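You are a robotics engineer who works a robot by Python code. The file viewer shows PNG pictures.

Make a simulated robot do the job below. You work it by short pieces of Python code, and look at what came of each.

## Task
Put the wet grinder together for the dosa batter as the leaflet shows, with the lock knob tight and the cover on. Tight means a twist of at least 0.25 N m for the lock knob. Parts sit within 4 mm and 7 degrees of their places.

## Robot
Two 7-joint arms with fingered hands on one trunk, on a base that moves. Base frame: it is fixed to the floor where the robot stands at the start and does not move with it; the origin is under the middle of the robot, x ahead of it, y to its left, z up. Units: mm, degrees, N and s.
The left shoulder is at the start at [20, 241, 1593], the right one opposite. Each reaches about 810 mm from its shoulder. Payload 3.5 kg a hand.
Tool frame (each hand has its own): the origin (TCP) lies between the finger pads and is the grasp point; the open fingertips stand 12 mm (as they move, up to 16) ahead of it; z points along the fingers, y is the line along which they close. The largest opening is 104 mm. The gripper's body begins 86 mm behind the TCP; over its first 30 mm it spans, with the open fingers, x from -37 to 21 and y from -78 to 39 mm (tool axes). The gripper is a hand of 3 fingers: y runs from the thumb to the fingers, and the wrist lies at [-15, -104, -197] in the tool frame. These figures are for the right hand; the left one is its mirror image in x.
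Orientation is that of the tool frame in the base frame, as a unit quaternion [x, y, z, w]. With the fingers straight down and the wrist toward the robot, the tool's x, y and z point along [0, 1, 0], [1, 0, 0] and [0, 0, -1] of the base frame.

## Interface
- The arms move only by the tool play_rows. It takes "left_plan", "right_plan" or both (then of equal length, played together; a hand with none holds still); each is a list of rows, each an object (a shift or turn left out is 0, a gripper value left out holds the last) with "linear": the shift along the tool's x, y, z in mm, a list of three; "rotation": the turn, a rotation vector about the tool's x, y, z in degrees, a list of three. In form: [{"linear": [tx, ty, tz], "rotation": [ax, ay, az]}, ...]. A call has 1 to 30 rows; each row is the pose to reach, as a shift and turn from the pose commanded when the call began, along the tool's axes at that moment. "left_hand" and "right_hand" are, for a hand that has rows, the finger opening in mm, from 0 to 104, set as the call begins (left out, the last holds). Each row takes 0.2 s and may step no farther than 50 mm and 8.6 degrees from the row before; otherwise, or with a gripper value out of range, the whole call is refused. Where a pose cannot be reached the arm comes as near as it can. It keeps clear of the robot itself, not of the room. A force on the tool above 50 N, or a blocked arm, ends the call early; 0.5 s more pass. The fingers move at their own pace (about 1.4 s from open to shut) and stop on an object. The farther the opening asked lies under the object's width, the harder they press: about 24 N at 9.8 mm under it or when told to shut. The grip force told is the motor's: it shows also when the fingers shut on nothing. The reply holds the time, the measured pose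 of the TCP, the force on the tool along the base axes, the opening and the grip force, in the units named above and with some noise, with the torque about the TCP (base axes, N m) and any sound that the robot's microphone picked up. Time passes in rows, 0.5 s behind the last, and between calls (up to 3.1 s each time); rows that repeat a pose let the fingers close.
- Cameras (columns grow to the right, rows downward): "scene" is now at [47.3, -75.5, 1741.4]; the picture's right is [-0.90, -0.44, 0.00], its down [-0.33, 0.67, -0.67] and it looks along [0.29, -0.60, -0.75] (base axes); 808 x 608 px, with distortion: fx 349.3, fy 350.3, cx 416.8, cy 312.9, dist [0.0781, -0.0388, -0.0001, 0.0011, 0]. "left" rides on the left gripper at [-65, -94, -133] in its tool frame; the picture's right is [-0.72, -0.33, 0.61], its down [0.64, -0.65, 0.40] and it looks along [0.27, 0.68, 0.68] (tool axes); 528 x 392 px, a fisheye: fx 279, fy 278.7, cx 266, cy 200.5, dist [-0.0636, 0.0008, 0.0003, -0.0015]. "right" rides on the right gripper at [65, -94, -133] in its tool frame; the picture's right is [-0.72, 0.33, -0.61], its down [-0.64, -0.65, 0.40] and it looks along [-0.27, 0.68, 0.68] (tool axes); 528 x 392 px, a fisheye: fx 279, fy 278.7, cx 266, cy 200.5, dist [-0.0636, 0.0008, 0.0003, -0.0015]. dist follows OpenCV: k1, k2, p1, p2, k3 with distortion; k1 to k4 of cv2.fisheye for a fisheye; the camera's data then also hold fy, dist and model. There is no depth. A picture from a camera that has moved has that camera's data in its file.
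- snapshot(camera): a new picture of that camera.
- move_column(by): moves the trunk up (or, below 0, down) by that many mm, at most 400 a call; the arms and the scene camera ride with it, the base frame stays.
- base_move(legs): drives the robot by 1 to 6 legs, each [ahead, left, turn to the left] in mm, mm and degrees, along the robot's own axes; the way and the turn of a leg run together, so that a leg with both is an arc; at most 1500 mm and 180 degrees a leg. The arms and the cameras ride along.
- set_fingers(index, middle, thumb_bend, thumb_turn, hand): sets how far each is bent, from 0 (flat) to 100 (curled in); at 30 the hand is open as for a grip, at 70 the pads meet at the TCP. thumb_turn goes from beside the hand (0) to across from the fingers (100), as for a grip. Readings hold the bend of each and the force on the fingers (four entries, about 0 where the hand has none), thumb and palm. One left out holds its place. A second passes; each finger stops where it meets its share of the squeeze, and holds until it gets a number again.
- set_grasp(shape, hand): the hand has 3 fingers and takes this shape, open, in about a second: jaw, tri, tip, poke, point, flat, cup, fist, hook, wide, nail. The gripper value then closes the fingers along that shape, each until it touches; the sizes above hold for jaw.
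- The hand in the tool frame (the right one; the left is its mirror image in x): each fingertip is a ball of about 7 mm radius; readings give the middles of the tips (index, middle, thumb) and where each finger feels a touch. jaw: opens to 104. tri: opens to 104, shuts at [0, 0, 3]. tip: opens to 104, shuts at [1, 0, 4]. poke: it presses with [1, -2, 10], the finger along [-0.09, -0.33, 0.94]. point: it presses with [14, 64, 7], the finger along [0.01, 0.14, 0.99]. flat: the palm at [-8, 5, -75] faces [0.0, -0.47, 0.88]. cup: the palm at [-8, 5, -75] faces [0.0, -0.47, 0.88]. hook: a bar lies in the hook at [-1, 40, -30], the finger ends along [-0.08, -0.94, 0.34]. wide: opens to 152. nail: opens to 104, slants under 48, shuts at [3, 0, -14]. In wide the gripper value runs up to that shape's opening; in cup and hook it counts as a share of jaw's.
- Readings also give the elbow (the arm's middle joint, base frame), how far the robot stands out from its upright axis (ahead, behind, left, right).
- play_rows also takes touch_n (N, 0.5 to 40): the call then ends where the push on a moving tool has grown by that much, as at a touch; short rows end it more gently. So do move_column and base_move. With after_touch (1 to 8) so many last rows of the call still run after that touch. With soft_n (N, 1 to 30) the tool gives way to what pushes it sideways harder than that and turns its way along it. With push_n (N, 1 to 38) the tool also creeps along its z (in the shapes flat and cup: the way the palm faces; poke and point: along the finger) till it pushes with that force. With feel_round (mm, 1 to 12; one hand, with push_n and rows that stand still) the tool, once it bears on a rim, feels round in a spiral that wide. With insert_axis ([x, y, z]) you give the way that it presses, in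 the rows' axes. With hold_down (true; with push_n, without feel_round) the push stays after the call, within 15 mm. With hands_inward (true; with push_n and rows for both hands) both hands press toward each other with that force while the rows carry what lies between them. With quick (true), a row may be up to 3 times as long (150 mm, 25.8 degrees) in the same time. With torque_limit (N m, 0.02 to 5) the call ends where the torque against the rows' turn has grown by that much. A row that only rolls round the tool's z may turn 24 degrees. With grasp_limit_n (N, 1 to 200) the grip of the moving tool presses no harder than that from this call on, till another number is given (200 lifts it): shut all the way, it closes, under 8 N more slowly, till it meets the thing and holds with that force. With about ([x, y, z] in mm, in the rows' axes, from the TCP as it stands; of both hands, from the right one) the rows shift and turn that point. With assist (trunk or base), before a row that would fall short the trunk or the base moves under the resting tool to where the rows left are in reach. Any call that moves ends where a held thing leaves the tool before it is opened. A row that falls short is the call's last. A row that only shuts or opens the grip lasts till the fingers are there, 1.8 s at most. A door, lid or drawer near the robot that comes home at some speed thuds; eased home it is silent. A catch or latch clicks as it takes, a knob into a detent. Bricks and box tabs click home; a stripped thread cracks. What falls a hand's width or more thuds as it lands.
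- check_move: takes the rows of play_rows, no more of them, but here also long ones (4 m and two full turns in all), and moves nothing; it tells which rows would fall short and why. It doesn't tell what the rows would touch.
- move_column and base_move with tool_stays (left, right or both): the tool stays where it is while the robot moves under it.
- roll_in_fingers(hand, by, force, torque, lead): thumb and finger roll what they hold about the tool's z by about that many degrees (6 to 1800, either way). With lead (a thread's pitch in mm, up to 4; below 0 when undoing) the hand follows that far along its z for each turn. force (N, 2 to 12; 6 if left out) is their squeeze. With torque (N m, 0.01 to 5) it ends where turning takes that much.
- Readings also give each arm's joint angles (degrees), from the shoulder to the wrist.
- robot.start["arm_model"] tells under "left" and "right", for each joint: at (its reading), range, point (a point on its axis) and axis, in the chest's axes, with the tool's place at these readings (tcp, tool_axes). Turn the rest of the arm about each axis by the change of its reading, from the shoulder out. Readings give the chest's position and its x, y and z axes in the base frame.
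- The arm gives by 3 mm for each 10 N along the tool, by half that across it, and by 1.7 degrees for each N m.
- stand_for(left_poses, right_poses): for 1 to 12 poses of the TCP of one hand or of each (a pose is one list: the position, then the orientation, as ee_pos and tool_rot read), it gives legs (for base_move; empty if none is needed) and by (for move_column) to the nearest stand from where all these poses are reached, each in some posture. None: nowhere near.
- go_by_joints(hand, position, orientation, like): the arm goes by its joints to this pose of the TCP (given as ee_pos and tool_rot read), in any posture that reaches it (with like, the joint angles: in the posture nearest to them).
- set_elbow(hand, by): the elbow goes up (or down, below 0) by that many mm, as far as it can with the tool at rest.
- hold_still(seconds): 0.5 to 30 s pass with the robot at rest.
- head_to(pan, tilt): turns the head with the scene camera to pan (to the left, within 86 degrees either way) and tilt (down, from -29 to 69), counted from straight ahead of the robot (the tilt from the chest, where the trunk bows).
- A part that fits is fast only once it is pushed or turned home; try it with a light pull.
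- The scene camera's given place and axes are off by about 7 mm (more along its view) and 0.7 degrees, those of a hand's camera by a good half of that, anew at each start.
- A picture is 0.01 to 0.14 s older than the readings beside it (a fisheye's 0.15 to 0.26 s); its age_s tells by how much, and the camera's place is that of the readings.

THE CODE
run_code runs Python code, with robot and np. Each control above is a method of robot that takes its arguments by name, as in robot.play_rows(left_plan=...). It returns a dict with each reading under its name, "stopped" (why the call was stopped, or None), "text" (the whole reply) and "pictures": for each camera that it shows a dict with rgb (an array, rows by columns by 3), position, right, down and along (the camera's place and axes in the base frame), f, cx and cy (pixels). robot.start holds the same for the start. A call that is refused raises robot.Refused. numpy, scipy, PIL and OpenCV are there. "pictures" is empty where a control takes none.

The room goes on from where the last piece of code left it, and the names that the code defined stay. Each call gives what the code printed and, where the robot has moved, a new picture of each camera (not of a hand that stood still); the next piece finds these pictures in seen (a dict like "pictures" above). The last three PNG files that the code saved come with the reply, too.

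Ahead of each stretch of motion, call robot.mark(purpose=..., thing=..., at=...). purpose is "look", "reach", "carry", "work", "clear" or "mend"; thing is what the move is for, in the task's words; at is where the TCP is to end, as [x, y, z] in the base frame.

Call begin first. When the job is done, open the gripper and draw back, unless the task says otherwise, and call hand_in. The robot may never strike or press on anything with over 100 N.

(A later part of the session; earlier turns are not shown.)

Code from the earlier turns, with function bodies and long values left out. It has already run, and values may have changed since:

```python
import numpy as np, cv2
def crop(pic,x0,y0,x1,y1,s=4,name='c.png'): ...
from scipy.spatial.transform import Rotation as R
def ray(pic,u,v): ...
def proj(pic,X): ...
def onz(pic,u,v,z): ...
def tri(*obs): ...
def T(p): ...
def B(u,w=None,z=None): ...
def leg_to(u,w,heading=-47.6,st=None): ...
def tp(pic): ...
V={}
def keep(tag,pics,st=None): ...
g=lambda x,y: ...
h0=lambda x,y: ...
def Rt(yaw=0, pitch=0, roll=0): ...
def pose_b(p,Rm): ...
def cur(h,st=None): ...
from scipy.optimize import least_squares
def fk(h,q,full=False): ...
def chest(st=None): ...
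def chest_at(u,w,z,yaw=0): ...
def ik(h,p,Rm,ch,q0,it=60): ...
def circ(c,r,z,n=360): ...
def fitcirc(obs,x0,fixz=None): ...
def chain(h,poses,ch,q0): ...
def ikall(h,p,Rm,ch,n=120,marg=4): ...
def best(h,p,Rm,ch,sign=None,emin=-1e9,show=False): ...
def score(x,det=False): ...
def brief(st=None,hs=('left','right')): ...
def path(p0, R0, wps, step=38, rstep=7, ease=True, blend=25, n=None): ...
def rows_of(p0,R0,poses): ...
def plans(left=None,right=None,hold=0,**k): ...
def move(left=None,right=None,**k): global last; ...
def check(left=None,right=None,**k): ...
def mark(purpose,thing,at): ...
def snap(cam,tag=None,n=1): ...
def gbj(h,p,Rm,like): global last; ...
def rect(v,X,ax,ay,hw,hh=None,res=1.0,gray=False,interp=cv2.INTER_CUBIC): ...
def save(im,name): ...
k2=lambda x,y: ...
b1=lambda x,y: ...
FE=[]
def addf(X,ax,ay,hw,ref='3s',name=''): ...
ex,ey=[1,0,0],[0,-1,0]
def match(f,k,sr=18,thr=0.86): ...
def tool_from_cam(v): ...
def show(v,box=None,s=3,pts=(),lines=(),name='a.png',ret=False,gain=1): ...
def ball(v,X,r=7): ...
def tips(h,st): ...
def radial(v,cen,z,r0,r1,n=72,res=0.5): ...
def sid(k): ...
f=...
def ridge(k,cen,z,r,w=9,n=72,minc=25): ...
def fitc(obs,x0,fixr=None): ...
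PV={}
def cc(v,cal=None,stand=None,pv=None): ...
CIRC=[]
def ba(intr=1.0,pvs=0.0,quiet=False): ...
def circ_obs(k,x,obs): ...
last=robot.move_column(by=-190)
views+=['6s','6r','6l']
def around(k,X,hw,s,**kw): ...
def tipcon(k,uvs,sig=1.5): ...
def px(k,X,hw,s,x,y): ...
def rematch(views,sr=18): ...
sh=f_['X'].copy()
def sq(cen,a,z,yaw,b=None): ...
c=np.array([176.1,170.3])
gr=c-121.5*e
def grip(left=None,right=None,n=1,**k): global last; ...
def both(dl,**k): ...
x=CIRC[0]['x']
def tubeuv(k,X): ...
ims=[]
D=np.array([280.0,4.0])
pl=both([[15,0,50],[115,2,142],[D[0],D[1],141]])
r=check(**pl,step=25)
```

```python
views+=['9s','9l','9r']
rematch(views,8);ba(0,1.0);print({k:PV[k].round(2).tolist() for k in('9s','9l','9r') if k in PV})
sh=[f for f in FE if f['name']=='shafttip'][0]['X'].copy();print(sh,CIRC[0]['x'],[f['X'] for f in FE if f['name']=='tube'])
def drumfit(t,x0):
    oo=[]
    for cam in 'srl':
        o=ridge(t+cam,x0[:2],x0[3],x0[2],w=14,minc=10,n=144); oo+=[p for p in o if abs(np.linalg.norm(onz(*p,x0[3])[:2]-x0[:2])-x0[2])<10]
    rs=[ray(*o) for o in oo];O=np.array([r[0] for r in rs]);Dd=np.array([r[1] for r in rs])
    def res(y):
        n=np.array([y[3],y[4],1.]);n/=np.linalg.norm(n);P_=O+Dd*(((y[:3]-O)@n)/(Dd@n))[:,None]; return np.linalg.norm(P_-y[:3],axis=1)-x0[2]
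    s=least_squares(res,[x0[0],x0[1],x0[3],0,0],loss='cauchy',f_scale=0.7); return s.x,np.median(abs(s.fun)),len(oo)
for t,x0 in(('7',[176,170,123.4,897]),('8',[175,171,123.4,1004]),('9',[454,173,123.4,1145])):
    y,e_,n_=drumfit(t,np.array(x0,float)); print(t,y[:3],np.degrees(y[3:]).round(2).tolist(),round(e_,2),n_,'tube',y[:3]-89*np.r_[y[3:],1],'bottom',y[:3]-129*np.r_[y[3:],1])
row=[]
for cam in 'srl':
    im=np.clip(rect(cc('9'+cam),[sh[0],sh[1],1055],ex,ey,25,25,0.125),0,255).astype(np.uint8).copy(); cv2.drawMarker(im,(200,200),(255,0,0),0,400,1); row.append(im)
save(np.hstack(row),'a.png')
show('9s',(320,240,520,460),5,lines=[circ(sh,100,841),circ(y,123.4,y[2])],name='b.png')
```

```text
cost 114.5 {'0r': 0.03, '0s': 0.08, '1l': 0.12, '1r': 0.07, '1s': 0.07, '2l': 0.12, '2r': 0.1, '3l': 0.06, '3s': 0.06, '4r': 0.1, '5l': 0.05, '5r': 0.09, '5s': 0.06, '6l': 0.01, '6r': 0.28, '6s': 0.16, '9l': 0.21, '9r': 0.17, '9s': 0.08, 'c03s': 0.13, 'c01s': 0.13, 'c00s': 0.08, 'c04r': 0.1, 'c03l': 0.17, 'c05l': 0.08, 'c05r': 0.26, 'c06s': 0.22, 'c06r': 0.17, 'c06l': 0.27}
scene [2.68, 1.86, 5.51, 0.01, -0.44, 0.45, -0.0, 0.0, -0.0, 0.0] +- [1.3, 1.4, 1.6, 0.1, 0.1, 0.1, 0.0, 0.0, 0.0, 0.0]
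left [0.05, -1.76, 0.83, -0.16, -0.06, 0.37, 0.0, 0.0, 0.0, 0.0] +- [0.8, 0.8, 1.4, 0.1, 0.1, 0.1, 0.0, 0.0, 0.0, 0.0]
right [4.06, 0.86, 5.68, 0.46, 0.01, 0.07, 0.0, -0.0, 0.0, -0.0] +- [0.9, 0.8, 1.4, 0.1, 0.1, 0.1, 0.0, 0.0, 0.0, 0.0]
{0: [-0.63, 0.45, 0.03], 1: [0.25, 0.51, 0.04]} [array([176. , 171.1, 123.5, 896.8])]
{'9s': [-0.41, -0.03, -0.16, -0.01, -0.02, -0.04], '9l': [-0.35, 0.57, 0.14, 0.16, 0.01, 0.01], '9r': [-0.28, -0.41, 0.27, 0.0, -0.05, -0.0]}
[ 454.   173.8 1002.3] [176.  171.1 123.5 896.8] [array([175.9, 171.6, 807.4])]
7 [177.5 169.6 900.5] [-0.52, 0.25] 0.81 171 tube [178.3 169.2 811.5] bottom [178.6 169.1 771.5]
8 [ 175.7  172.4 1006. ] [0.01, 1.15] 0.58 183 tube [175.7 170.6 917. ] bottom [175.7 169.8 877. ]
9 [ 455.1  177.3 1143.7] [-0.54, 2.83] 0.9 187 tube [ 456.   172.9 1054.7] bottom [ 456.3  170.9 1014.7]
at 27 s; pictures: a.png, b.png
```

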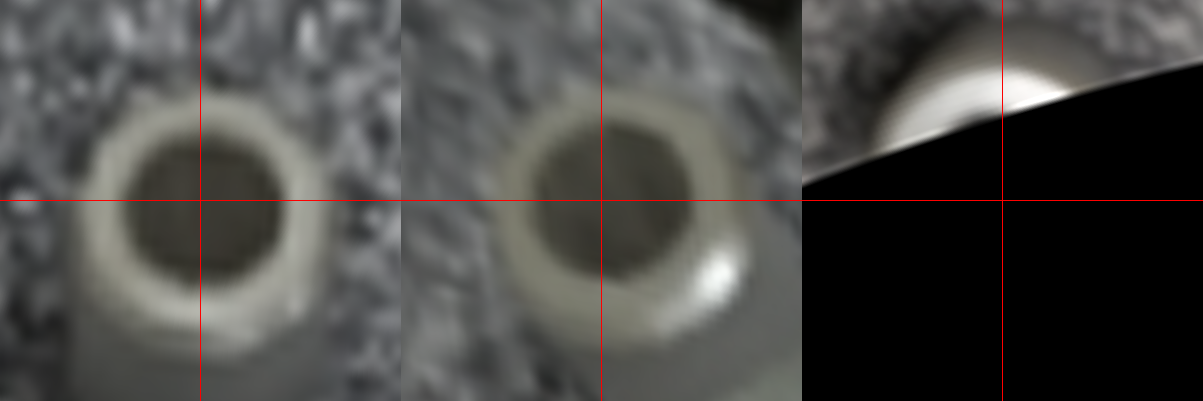

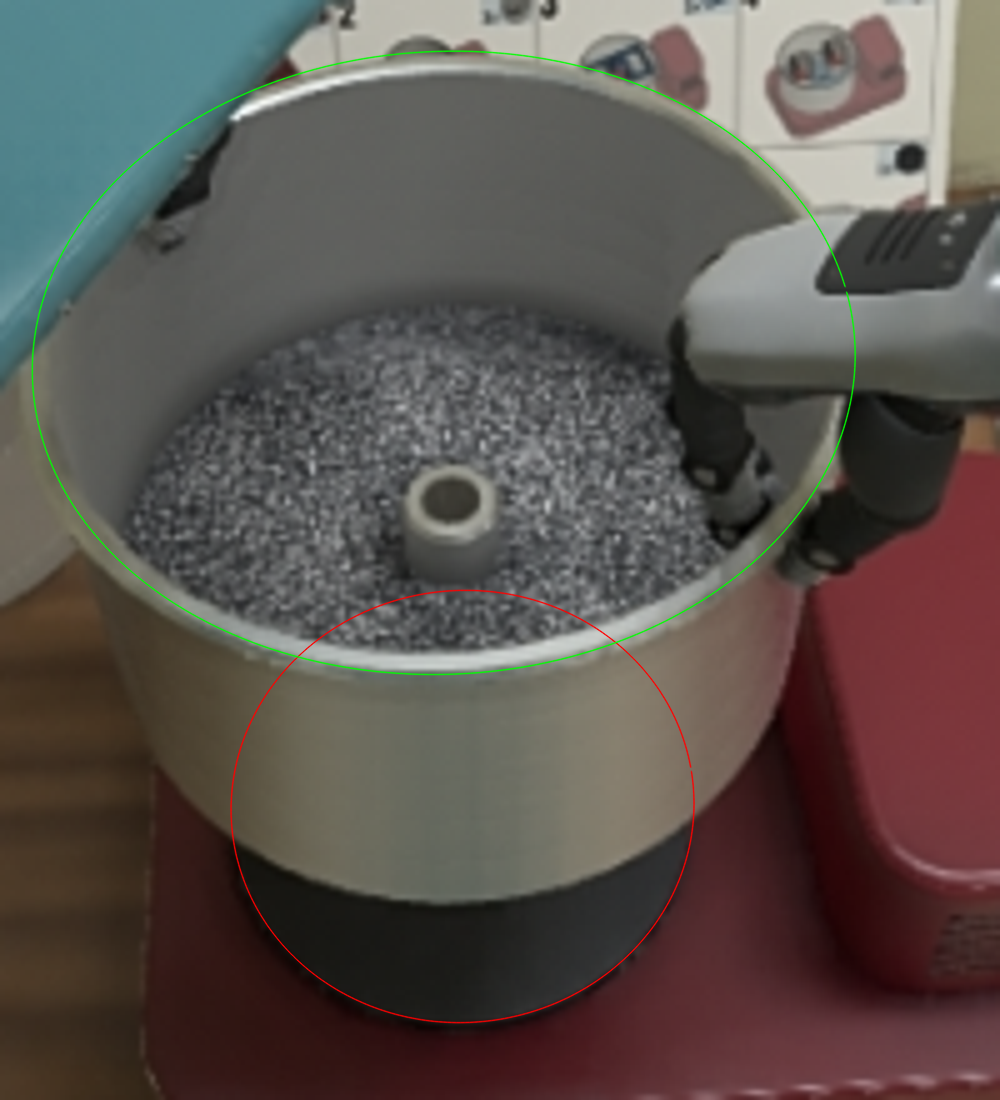

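```python
move(**both([[-0.4,2.0,-8],[-0.4,1.8,-60],[-0.4,1.0,-182]]),step=8,blend=3,touch_n=7)
print(last['stands out'])
```

```text
STOPPED: stopped in row 22 (left hand): the force on the tool changed by as much as was asked; the commanded pose now lies on the row's line, as far along as the tool got
left p [363.1 255.3 969.1] ypr [50.2 -0.3  0.2] F [  1.6   0.  -13.1] Tq [0.05, -0.08, -0.03] w 0.1 g 24.1 ff [9.3, 10.2, 0.1, 0.1, 20.6, 0.0] elb [ 231.   -7. 1231.] q [56.0, -2.0, -75.0, 52.0, 17.0, -89.0, 106.0]
right p [547.4 100.2 966.7] ypr [49.7 -0.  -0.2] F [ -1.2   0.9 -12.8] Tq [0.06, 0.05, 0.01] w 0.0 g 23.8 ff [14.0, 8.4, 0.0, 0.0, 20.7, 0.0] elb [ 868.  -97. 1234.] q [43.0, 46.0, -78.0, 109.0, 39.0, -43.0, 20.0]
  | left_touch: [[-4.9, 1.6, 1.7], [13.3, -1.3, 3.9], [2.9, -2.1, 3.2]]
  | right_touch: [[6.3, 1.0, 3.8], [-9.4, 0.9, 2.5], [2.2, -1.3, 2.8]]
  | left joints allow a turn about the tool's z of: [90.0, -20.0]
  | right joints allow a turn about the tool's z of: [120.0, -140.0]
  | stopped in row 22 (left hand): the force on the tool changed by as much as was asked; the commanded pose now lies on the row's line, as far along as the tool got
[579.0, 240.0, 296.0, 504.0]
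at 34 s; pictures: scene, right, left
```

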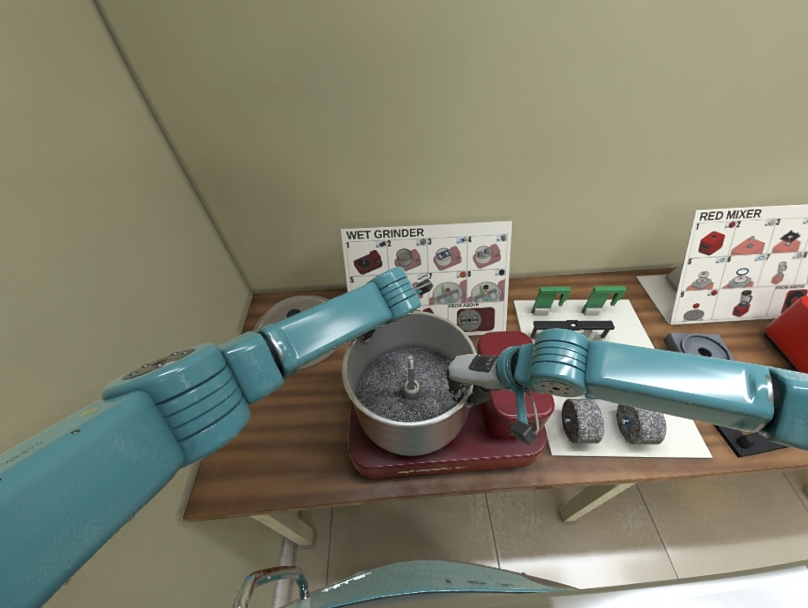

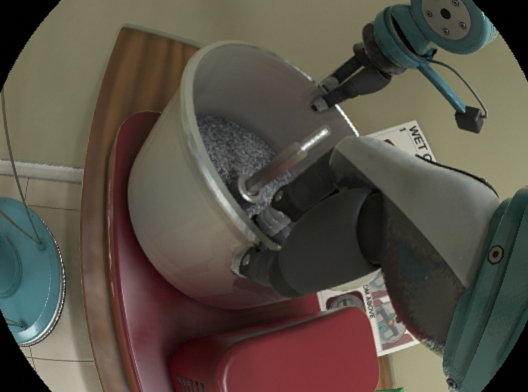

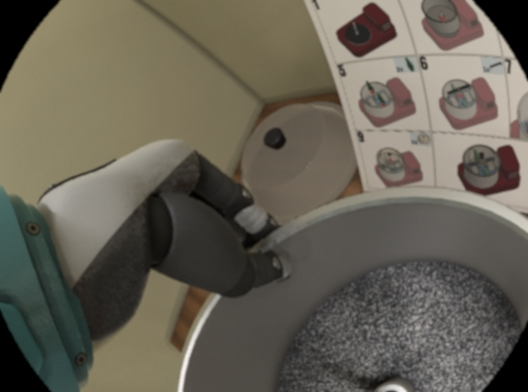

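```python
for cam in('scene','left','right'): snap(cam,'10'+cam[0],4); V['10'+cam[0]]['stand']=2
y,e_,n_=drumfit('10',np.array([455,178,123.4,986.])); print(y[:3],np.degrees(y[3:]).round(2).tolist(),round(e_,2),n_,'tube',y[:3]-89*np.r_[y[3:],1],'bottom',y[:3]-129*np.r_[y[3:],1])
row=[]
for cam in 'srl':
    im=np.clip(rect(cc('10'+cam),[sh[0],sh[1],897],ex,ey,25,25,0.125),0,255).astype(np.uint8).copy(); cv2.drawMarker(im,(200,200),(255,0,0),0,400,1); row.append(im)
save(np.hstack(row),'a.png')
show('10r',(200,100,360,240),6,name='b.png')
show('10l',(310,0,528,220),5,name='c.png')
```

```text
[455.  177.7 984.3] [-0.56, 1.92] 0.63 178 tube [455.9 174.7 895.3] bottom [456.3 173.3 855.3]
at 34 s; pictures: a.png, b.png, c.png
```

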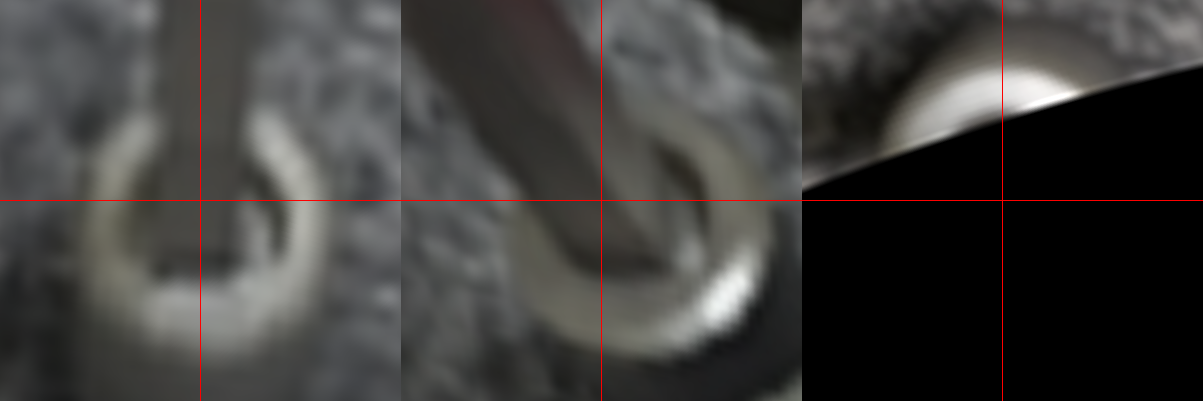

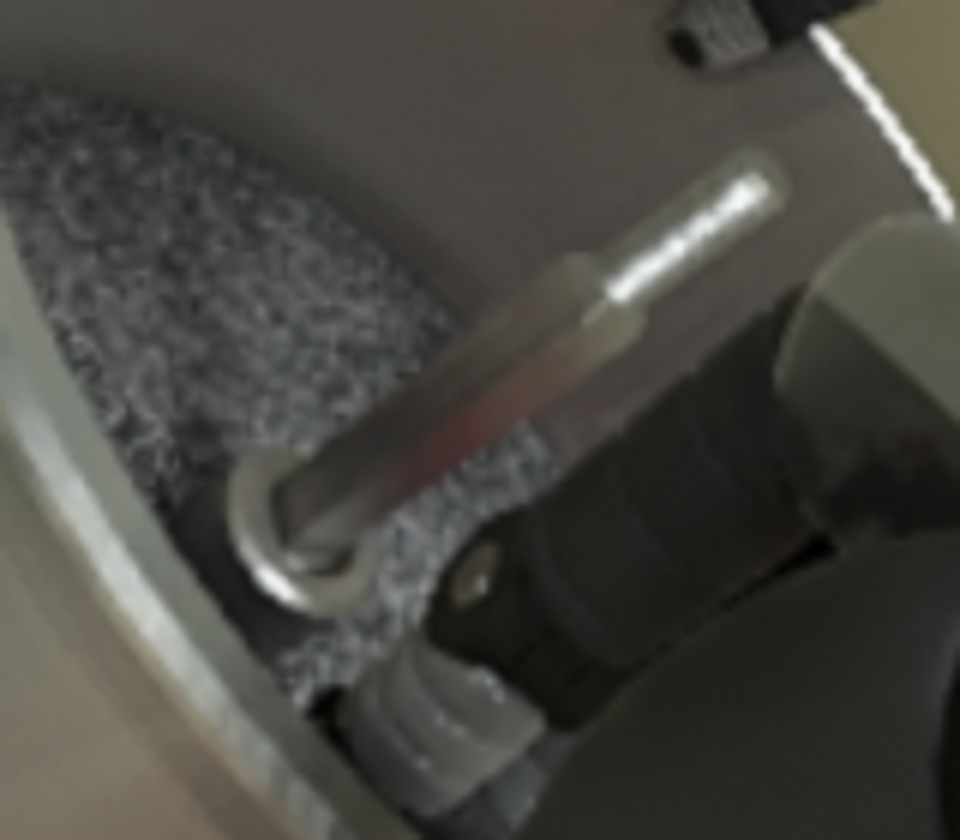

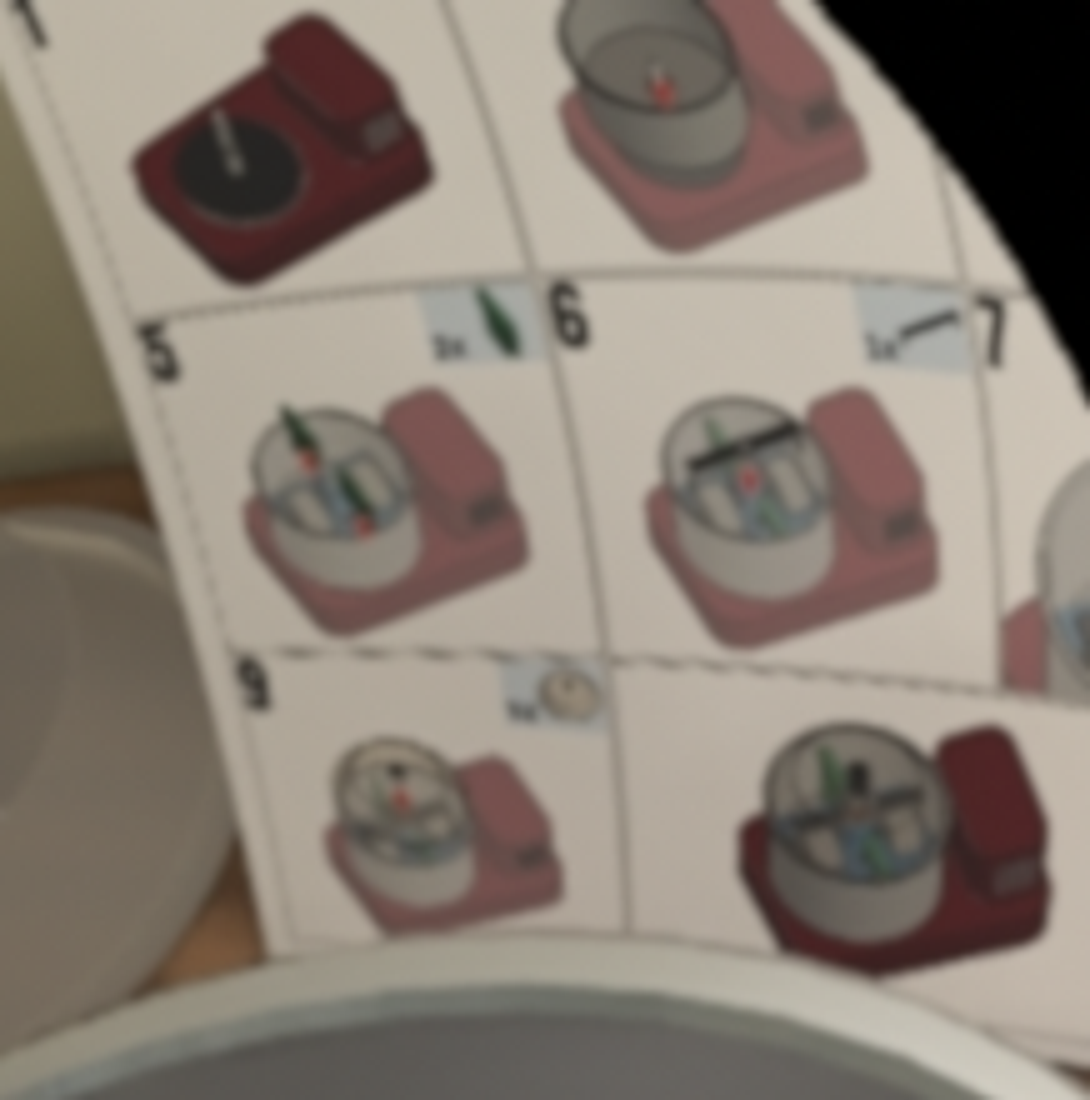

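```python
move(**both([[-0.5,-2.5,-4],[-0.5,-3,-22]]),step=3,blend=1,touch_n=11,hold=2)
for cam in('scene','left','right'): snap(cam,'11'+cam[0],4)
y,e_,n_=drumfit('11',np.array([455,175,123.4,971.])); print(y[:3],np.degrees(y[3:]).round(2).tolist(),round(e_,2),n_)
```

```text
STOPPED: stopped in row 5 (left hand): the force on the tool changed by as much as was asked; the commanded pose now lies on the row's line, as far along as the tool got
left p [361.7 251.9 968.6] ypr [50.2 -0.3  0.2] F [  1.   -0.8 -11.7] Tq [0.07, -0.05, 0.02] w 0.1 g 23.6 ff [9.8, 10.1, 0.1, 0.0, 21.7, 0.0] elb [ 227.   -6. 1239.] q [57.0, -2.0, -78.0, 52.0, 19.0, -89.0, 108.0]
right p [547.5  98.1 964.8] ypr [49.9  0.2 -0.2] F [ -1.5   0.1 -12.5] Tq [0.1, 0.05, 0.03] w 0.0 g 23.9 ff [14.5, 7.5, 0.0, 0.0, 20.8, 0.0] elb [ 867.  -96. 1237.] q [42.0, 46.0, -78.0, 109.0, 38.0, -42.0, 20.0]
  | left_touch: [[-5.2, 0.3, 1.3], [10.5, -1.3, 3.3], [2.8, -3.0, 4.2]]
  | right_touch: [[6.9, 2.0, 3.7], [-9.6, 0.7, 3.7], [1.8, -0.6, 2.6]]
  | left joints allow a turn about the tool's z of: [90.0, -20.0]
  | right joints allow a turn about the tool's z of: [120.0, -140.0]
  | stopped in row 5 (left hand): the force on the tool changed by as much as was asked; the commanded pose now lies on the row's line, as far along as the tool got
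[455.1 176.2 979.6] [-0.22, 0.28] 0.48 164
at 36 s; pictures: scene, right
```

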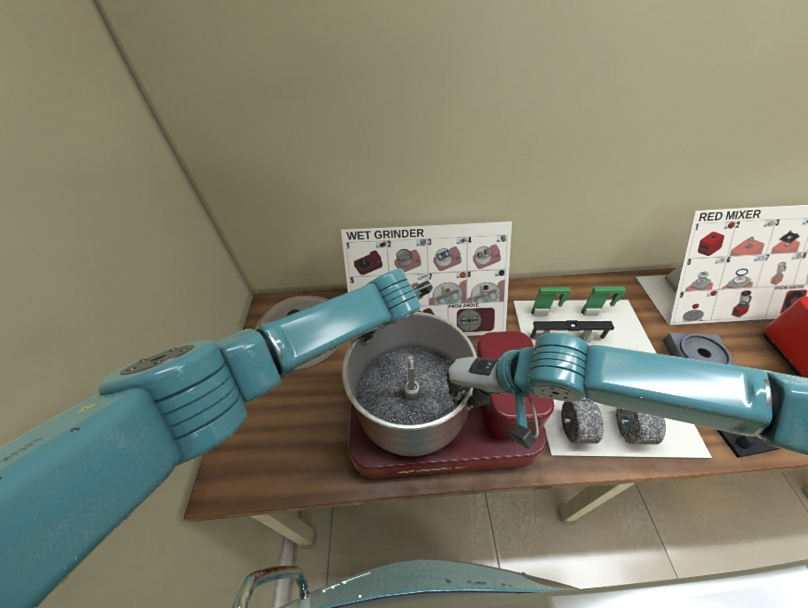

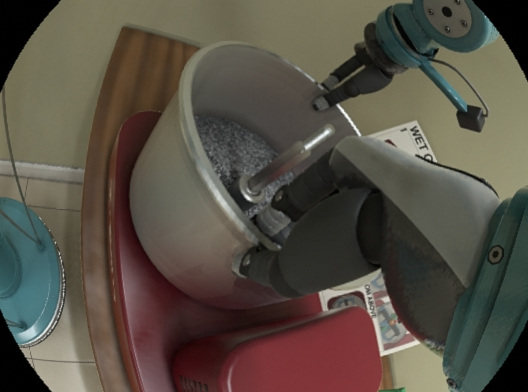

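```python
c0=CIRC[0]['x']
ims=[]
ims.append(show('3s',(235,420,375,510),4,lines=[circ(c0,121,c0[3]-129),circ(c0,121,c0[3]-139)],ret=True,gain=1.4))
ims.append(show('11s',(340,385,480,475),4,lines=[circ(y,121,y[2]-129),circ(y,121,y[2]-139),circ(sh,100,841)],ret=True,gain=1.4))
save(np.hstack(ims),'a.png')
ims=[show('6r',(100,150,260,330),3.5,lines=[circ(c0,121,c0[3]-129),circ(c0,121,c0[3]-139)],ret=True,gain=1.4),show('11r',(100,150,260,330),3.5,lines=[circ(y,121,y[2]-129),circ(y,121,y[2]-139),circ(sh,100,841)],ret=True,gain=1.4)]
save(np.hstack(ims),'b.png')
show('11r',(200,100,360,240),6,name='c.png',lines=[circ(sh,9,883),circ(sh,5,sh[2]),sq(sh,12,970,0)])
```

```text
at 36 s; pictures: a.png, b.png, c.png
```

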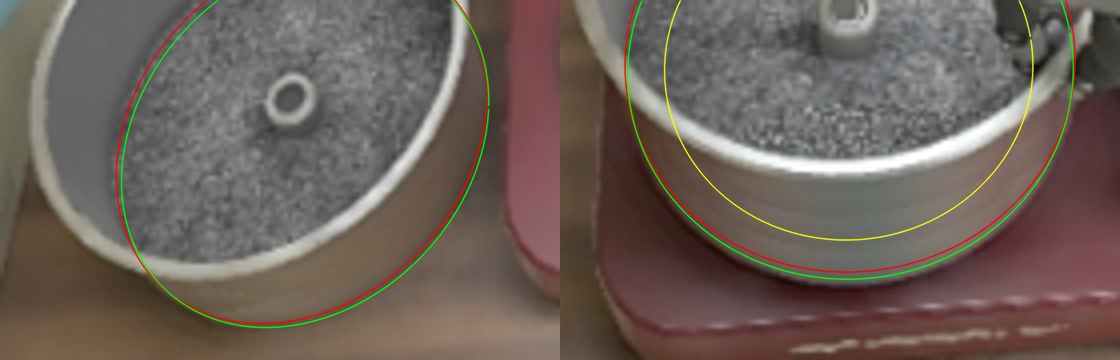

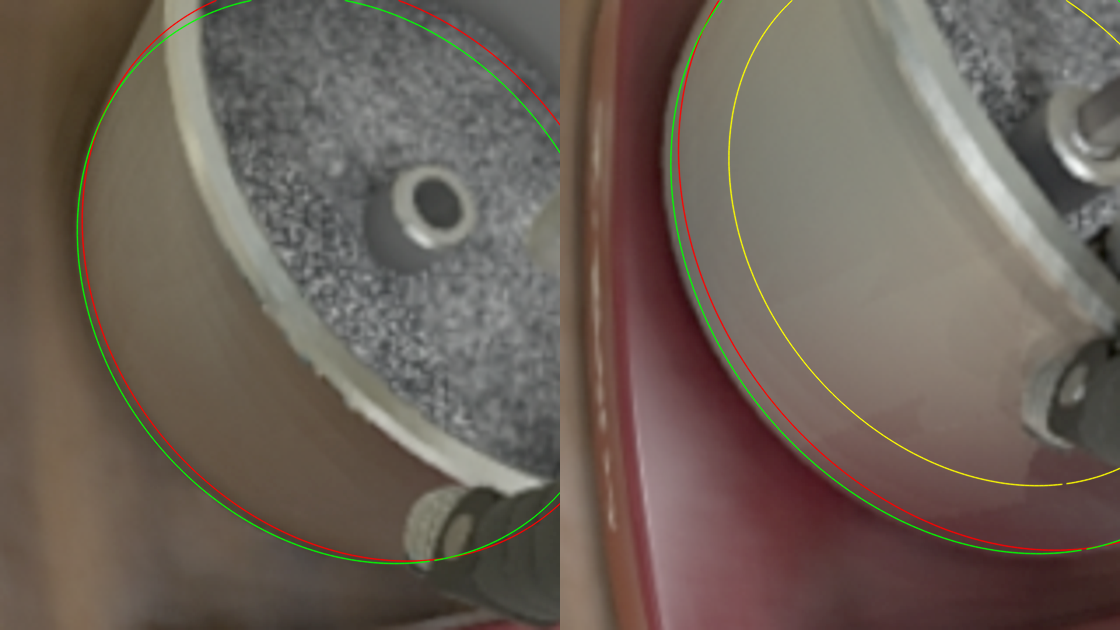

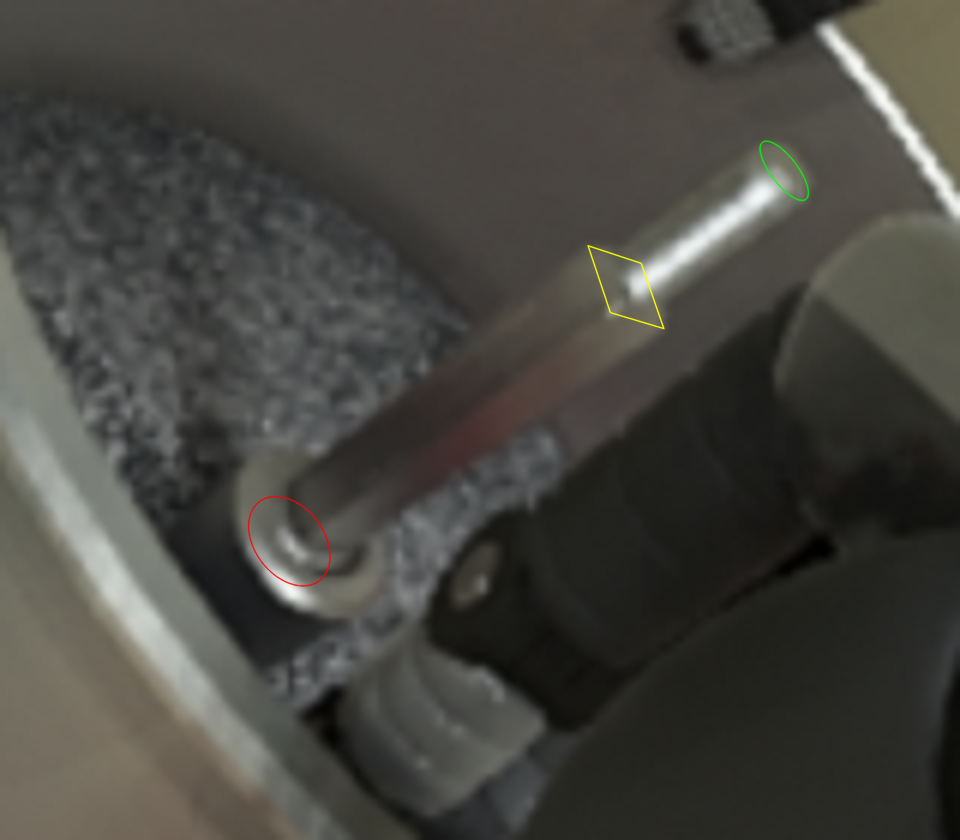

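```python
move(**both([[0,0,-5]]),step=3,hold=2)
if last['left_wrist_force'][2]>-7 and last['right_wrist_force'][2]>-7:
    mark('clear','drum',[560,110,1060])
    grip(left=40,right=40)
    for cam in('scene','left','right'): snap(cam,'12'+cam[0],4)
    y,e_,n_=drumfit('12',np.array([455,175,123.4,978.])); print(y[:3],np.degrees(y[3:]).round(2).tolist(),round(e_,2),n_)
```

```text
left p [362.3 252.8 967.5] ypr [50.2 -0.2  0. ] F [ 1.8 -4.5 -1.2] Tq [0.01, 0.0, -0.03] w 0.1 g 24.3 ff [9.5, 11.7, 0.0, 0.1, 24.8, 0.1] elb [ 230.   -1. 1248.] q [59.0, -2.0, -83.0, 50.0, 24.0, -87.0, 110.0]
right p [547.1  98.5 959. ] ypr [49.9  0.3 -0.2] F [-0.5 -0.1 -7.6] Tq [0.1, 0.07, 0.0] w 0.0 g 24.3 ff [15.0, 7.5, 0.1, 0.0, 22.3, 0.0] elb [ 866. -102. 1236.] q [42.0, 45.0, -78.0, 108.0, 37.0, -42.0, 20.0]
  | left_mean force: [-3.76, 1.54, -1.5]
  | left_touch: [[-5.3, 0.0, 1.8], [10.8, -0.5, 3.9], [3.0, -2.4, 2.6]]
  | right_mean force: [0.29, 1.13, -8.85]
  | right_touch: [[7.0, 0.7, 4.0], [-10.2, 0.6, 4.9], [2.4, -1.0, 3.4]]
  | left joints allow a turn about the tool's z of: [90.0, -10.0]
  | right joints allow a turn about the tool's z of: [120.0, -140.0]
at 37 s; pictures: scene, right
```

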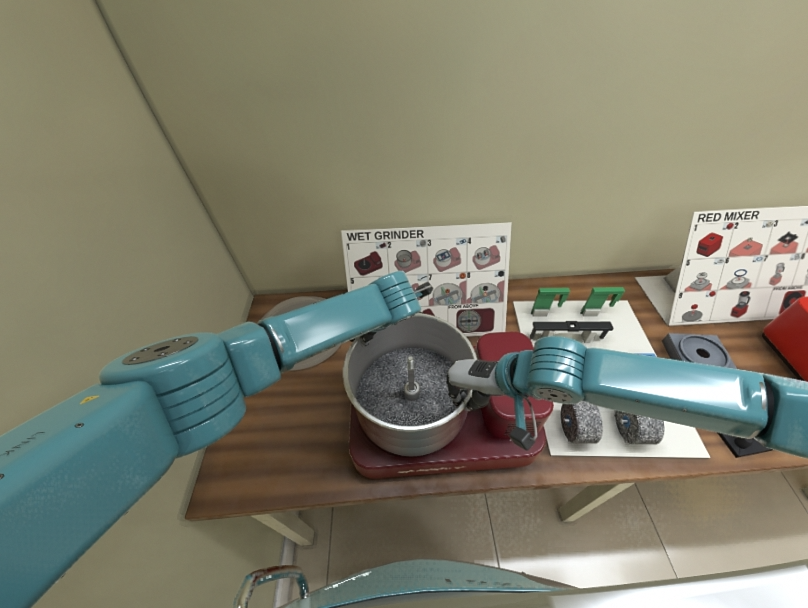

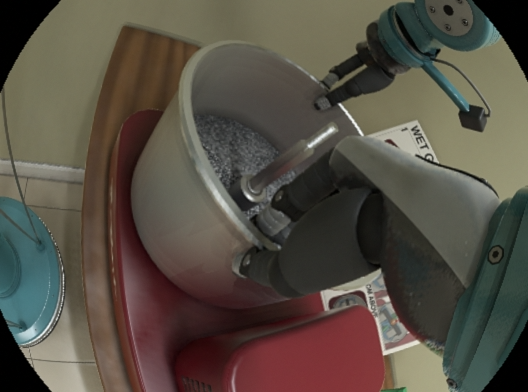

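```python
p,Rm=cur('right')
move(right=[(p+[0,0,-4],Rm)],step=3,hold=1)
if last['right_wrist_force'][2]>-5:
    mark('clear','drum',[560,110,1060])
    grip(left=40,right=40)
    for cam in('scene','left','right'): snap(cam,'12'+cam[0],4)
    y,e_,n_=drumfit('12',np.array([455,175,123.4,978.])); print(y[:3],np.degrees(y[3:]).round(2).tolist(),round(e_,2),n_)
```

```text
right p [546.8  96.5 959.1] ypr [49.7  0.4 -0.3] F [ 0.8 -1.3  0.5] Tq [0.12, 0.05, 0.03] w 0.0 g 23.6 ff [15.1, 8.2, 0.0, 0.0, 23.7, 0.0] elb [ 866. -102. 1236.] q [42.0, 45.0, -78.0, 107.0, 37.0, -41.0, 20.0]
  | left_touch: [[-5.5, 0.0, 1.9], [10.1, -1.0, 3.6], [3.2, -3.2, 3.1]]
  | right_touch: [[6.8, 0.8, 4.8], [-10.0, 1.0, 2.8], [1.7, -1.0, 3.9]]
  | right joints allow a turn about the tool's z of: [120.0, -140.0]
left p [362.5 249.6 969.5] ypr [50.2 -0.3  0.2] F [ 0.2  0.2 -0.7] Tq [-0.01, 0.02, -0.01] w 38.9 g 0.0 ff [0.1, 0.1, 0.1, 0.0, 0.0, 0.0] elb [ 230.    1. 1251.] q [59.0, -2.0, -83.0, 51.0, 24.0, -88.0, 110.0]
right p [547.4  96.6 959.9] ypr [49.7  0.4 -0.3] F [ 0.  -0.3 -0.7] Tq [-0.02, -0.01, -0.01] w 39.3 g 0.0 ff [0.0, 0.0, 0.0, 0.0, 0.1, 0.1] elb [ 864. -103. 1237.] q [42.0, 45.0, -78.0, 108.0, 37.0, -42.0, 20.0]
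  | left_mean force: [-0.13, -0.02, -2.44]
  | right_mean force: [0.25, -0.2, -2.53]
  | left joints allow a turn about the tool's z of: [90.0, -20.0]
  | right joints allow a turn about the tool's z of: [120.0, -140.0]
[454.8 174.5 979.7] [-0.43, 0.21] 0.47 193
at 42 s; pictures: scene, right, left
```

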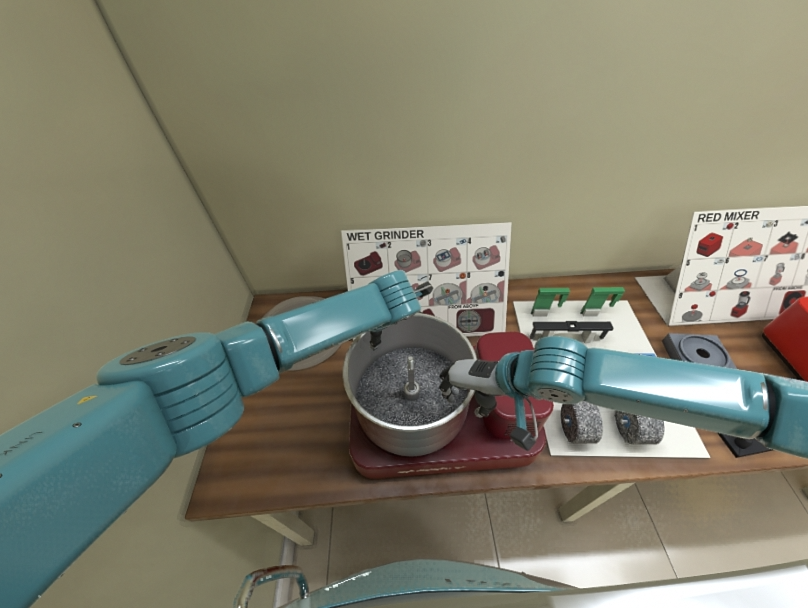

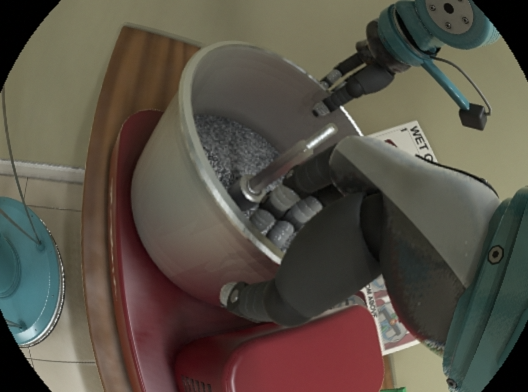

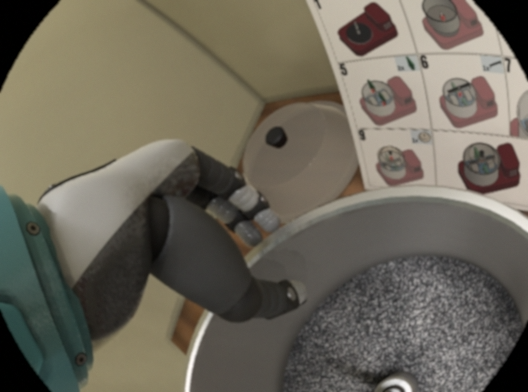

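```python
for k in V: sid(k)
def grid(v,cen,z,hw,hh,res,yaw=0,gain=1,lines=(),tick=20):
    if isinstance(v,str): v=cc(v)
    a=np.array([np.cos(np.radians(yaw)),np.sin(np.radians(yaw)),0]);b=np.array([a[1],-a[0],0]);X=np.array([cen[0],cen[1],z],float)
    im=np.clip(rect(v,X,a,b,hw,hh,res),0,255)
    im=(255*(im/255.)**(1/gain)).astype(np.uint8).copy()
    for t in np.arange(-(hw//tick)*tick,hw+1,tick):
        x=int(round((t+hw)/res));cv2.line(im,(x,0),(x,6),(255,0,0),1);cv2.putText(im,str(int(t)),(x-10,18),0,0.35,(255,0,0),1)
    for t in np.arange(-(hh//tick)*tick,hh+1,tick):
        y_=int(round((hh-t)/res));cv2.line(im,(0,y_),(6,y_),(255,0,0),1);cv2.putText(im,str(int(t)),(8,y_+4),0,0.35,(255,0,0),1)
    cols=[(255,0,0),(0,255,0),(255,255,0),(0,255,255),(255,0,255),(255,128,0)]
    for i,Ln in enumerate(lines):
        Ln=np.array(Ln,float);d=Ln-v['position'];P_=v['position']+d*((z-v['position'][2])/d[:,2])[:,None]-X
        cv2.polylines(im,[np.round(np.stack([P_@a+hw,P_@b+hh],1)/res*16).astype(np.int32)],False,cols[i%6],1,cv2.LINE_AA,4)
    return im
def tile(ims,nc,name):
    H=max(i.shape[0] for i in ims);W=max(i.shape[1] for i in ims)
    ims=[np.pad(i,((0,H-i.shape[0]+2),(0,W-i.shape[1]+2),(0,0))) for i in ims]
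    while len(ims)%nc: ims.append(ims[0]*0)
    save(np.vstack([np.hstack(ims[i:i+nc]) for i in range(0,len(ims),nc)]),name)
tile([grid(k,[960,213],796,120,80,0.4,-4.7) for k in('3s','9s','2r','1r','1s','2l')],2,'a.png')
tile([grid(k,[960,213],840,40,40,0.2,-4.7,tick=10) for k in('3s','9s','2r','1r','1s','2l')],3,'b.png')
```

```text
at 42 s; pictures: a.png, b.png
```

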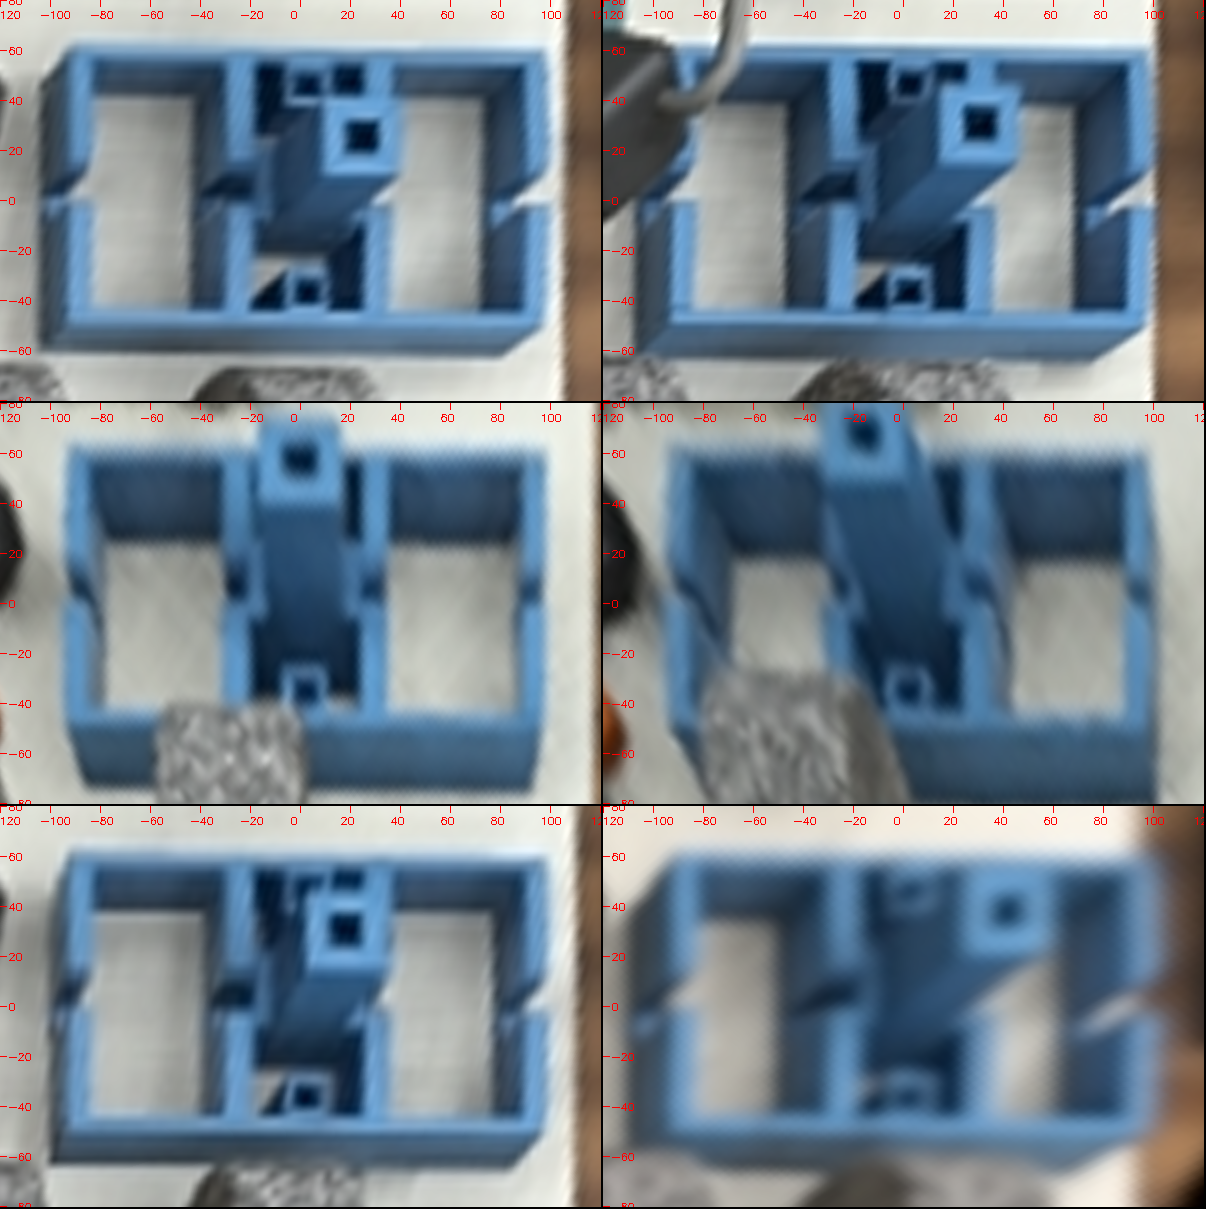

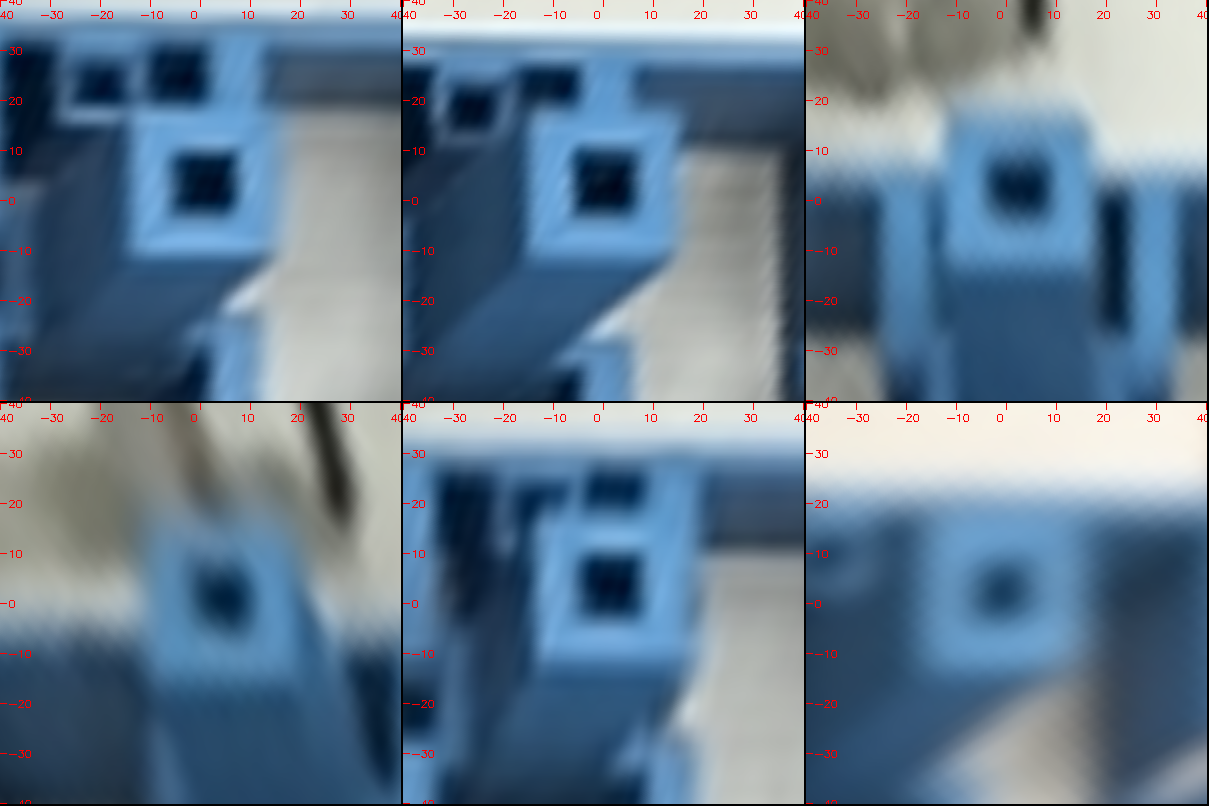

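```python
YW=-4.7
ua=np.array([np.cos(np.radians(YW)),np.sin(np.radians(YW)),0]);wa=np.array([-ua[1],ua[0],0]);za=np.array([0,0,1.])
def roller(cen,r,wd,yaw,ax=8):
    a=np.array([np.cos(np.radians(yaw)),np.sin(np.radians(yaw)),0]);b=np.array([-a[1],a[0],0]);t=np.linspace(0,2*np.pi,60)[:,None];cen=np.array(cen,float)
    return [cen+s*a*wd/2+r*(b*np.cos(t)+za*np.sin(t)) for s in(-1,1)]+[np.array([cen-a*(wd/2+ax),cen+a*(wd/2+ax)])]
a2r=lambda x,y:(90+(x+.5)/5-.5,40+(y+.5)/5-.5); b2s=lambda x,y:(490+(x+.5)/6-.5,315+(y+.5)/6-.5)
print('left axle ends',tri((cc('3s'),*b2s(305,793)),(cc('2l'),*k2(1019,456)),(cc('1s'),*f(0,0)) if False else (cc('1s'),445+243/7-.5,290+831/7-.5)))
print(tri((cc('3s'),*b2s(597,797)),(cc('2l'),*k2(1117,357)),(cc('1s'),445+552/7-.5,290+832/7-.5),(cc('2r'),*a2r(428,552))))
print(onz(cc('2r'),*a2r(338,455),810),onz(cc('2r'),*a2r(551,677),810))
R1=[836,123,810];R2=[962,113,810]
ln=roller(R1,42,48,YW)+roller(R2,42,48,YW)
tile([around(k,[900,120,810],hw,300/hw,lines=ln,gain=1.3) for k,hw in(('3s',55),('9s',65),('2r',65),('1r',50))],2,'a.png')
tile([around(k,[910,420,830],hw,300/hw,gain=1.3) for k,hw in(('3s',50),('9s',55),('2r',60),('4r',45))],2,'b.png')
tile([show('12s',(430,330,540,440),6,ret=True,gain=1.5),show('6r',(290,10,420,140),5,ret=True,gain=1.5),show('9s',(430,270,540,380),6,ret=True,gain=1.5),show('12r',(290,20,420,150),5,ret=True,gain=1.5)],2,'c.png')
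```

```text
left axle ends (array([774.7, 105.1, 818.6]), [1.3, 0.6, 0.7])
(array([895.9,  96.8, 813.6]), [1.1, 1.2, 1.3, 0.6])
[842.2 106.8 810. ] [962.   94.7 810. ]
at 42 s; pictures: a.png, b.png, c.png
```

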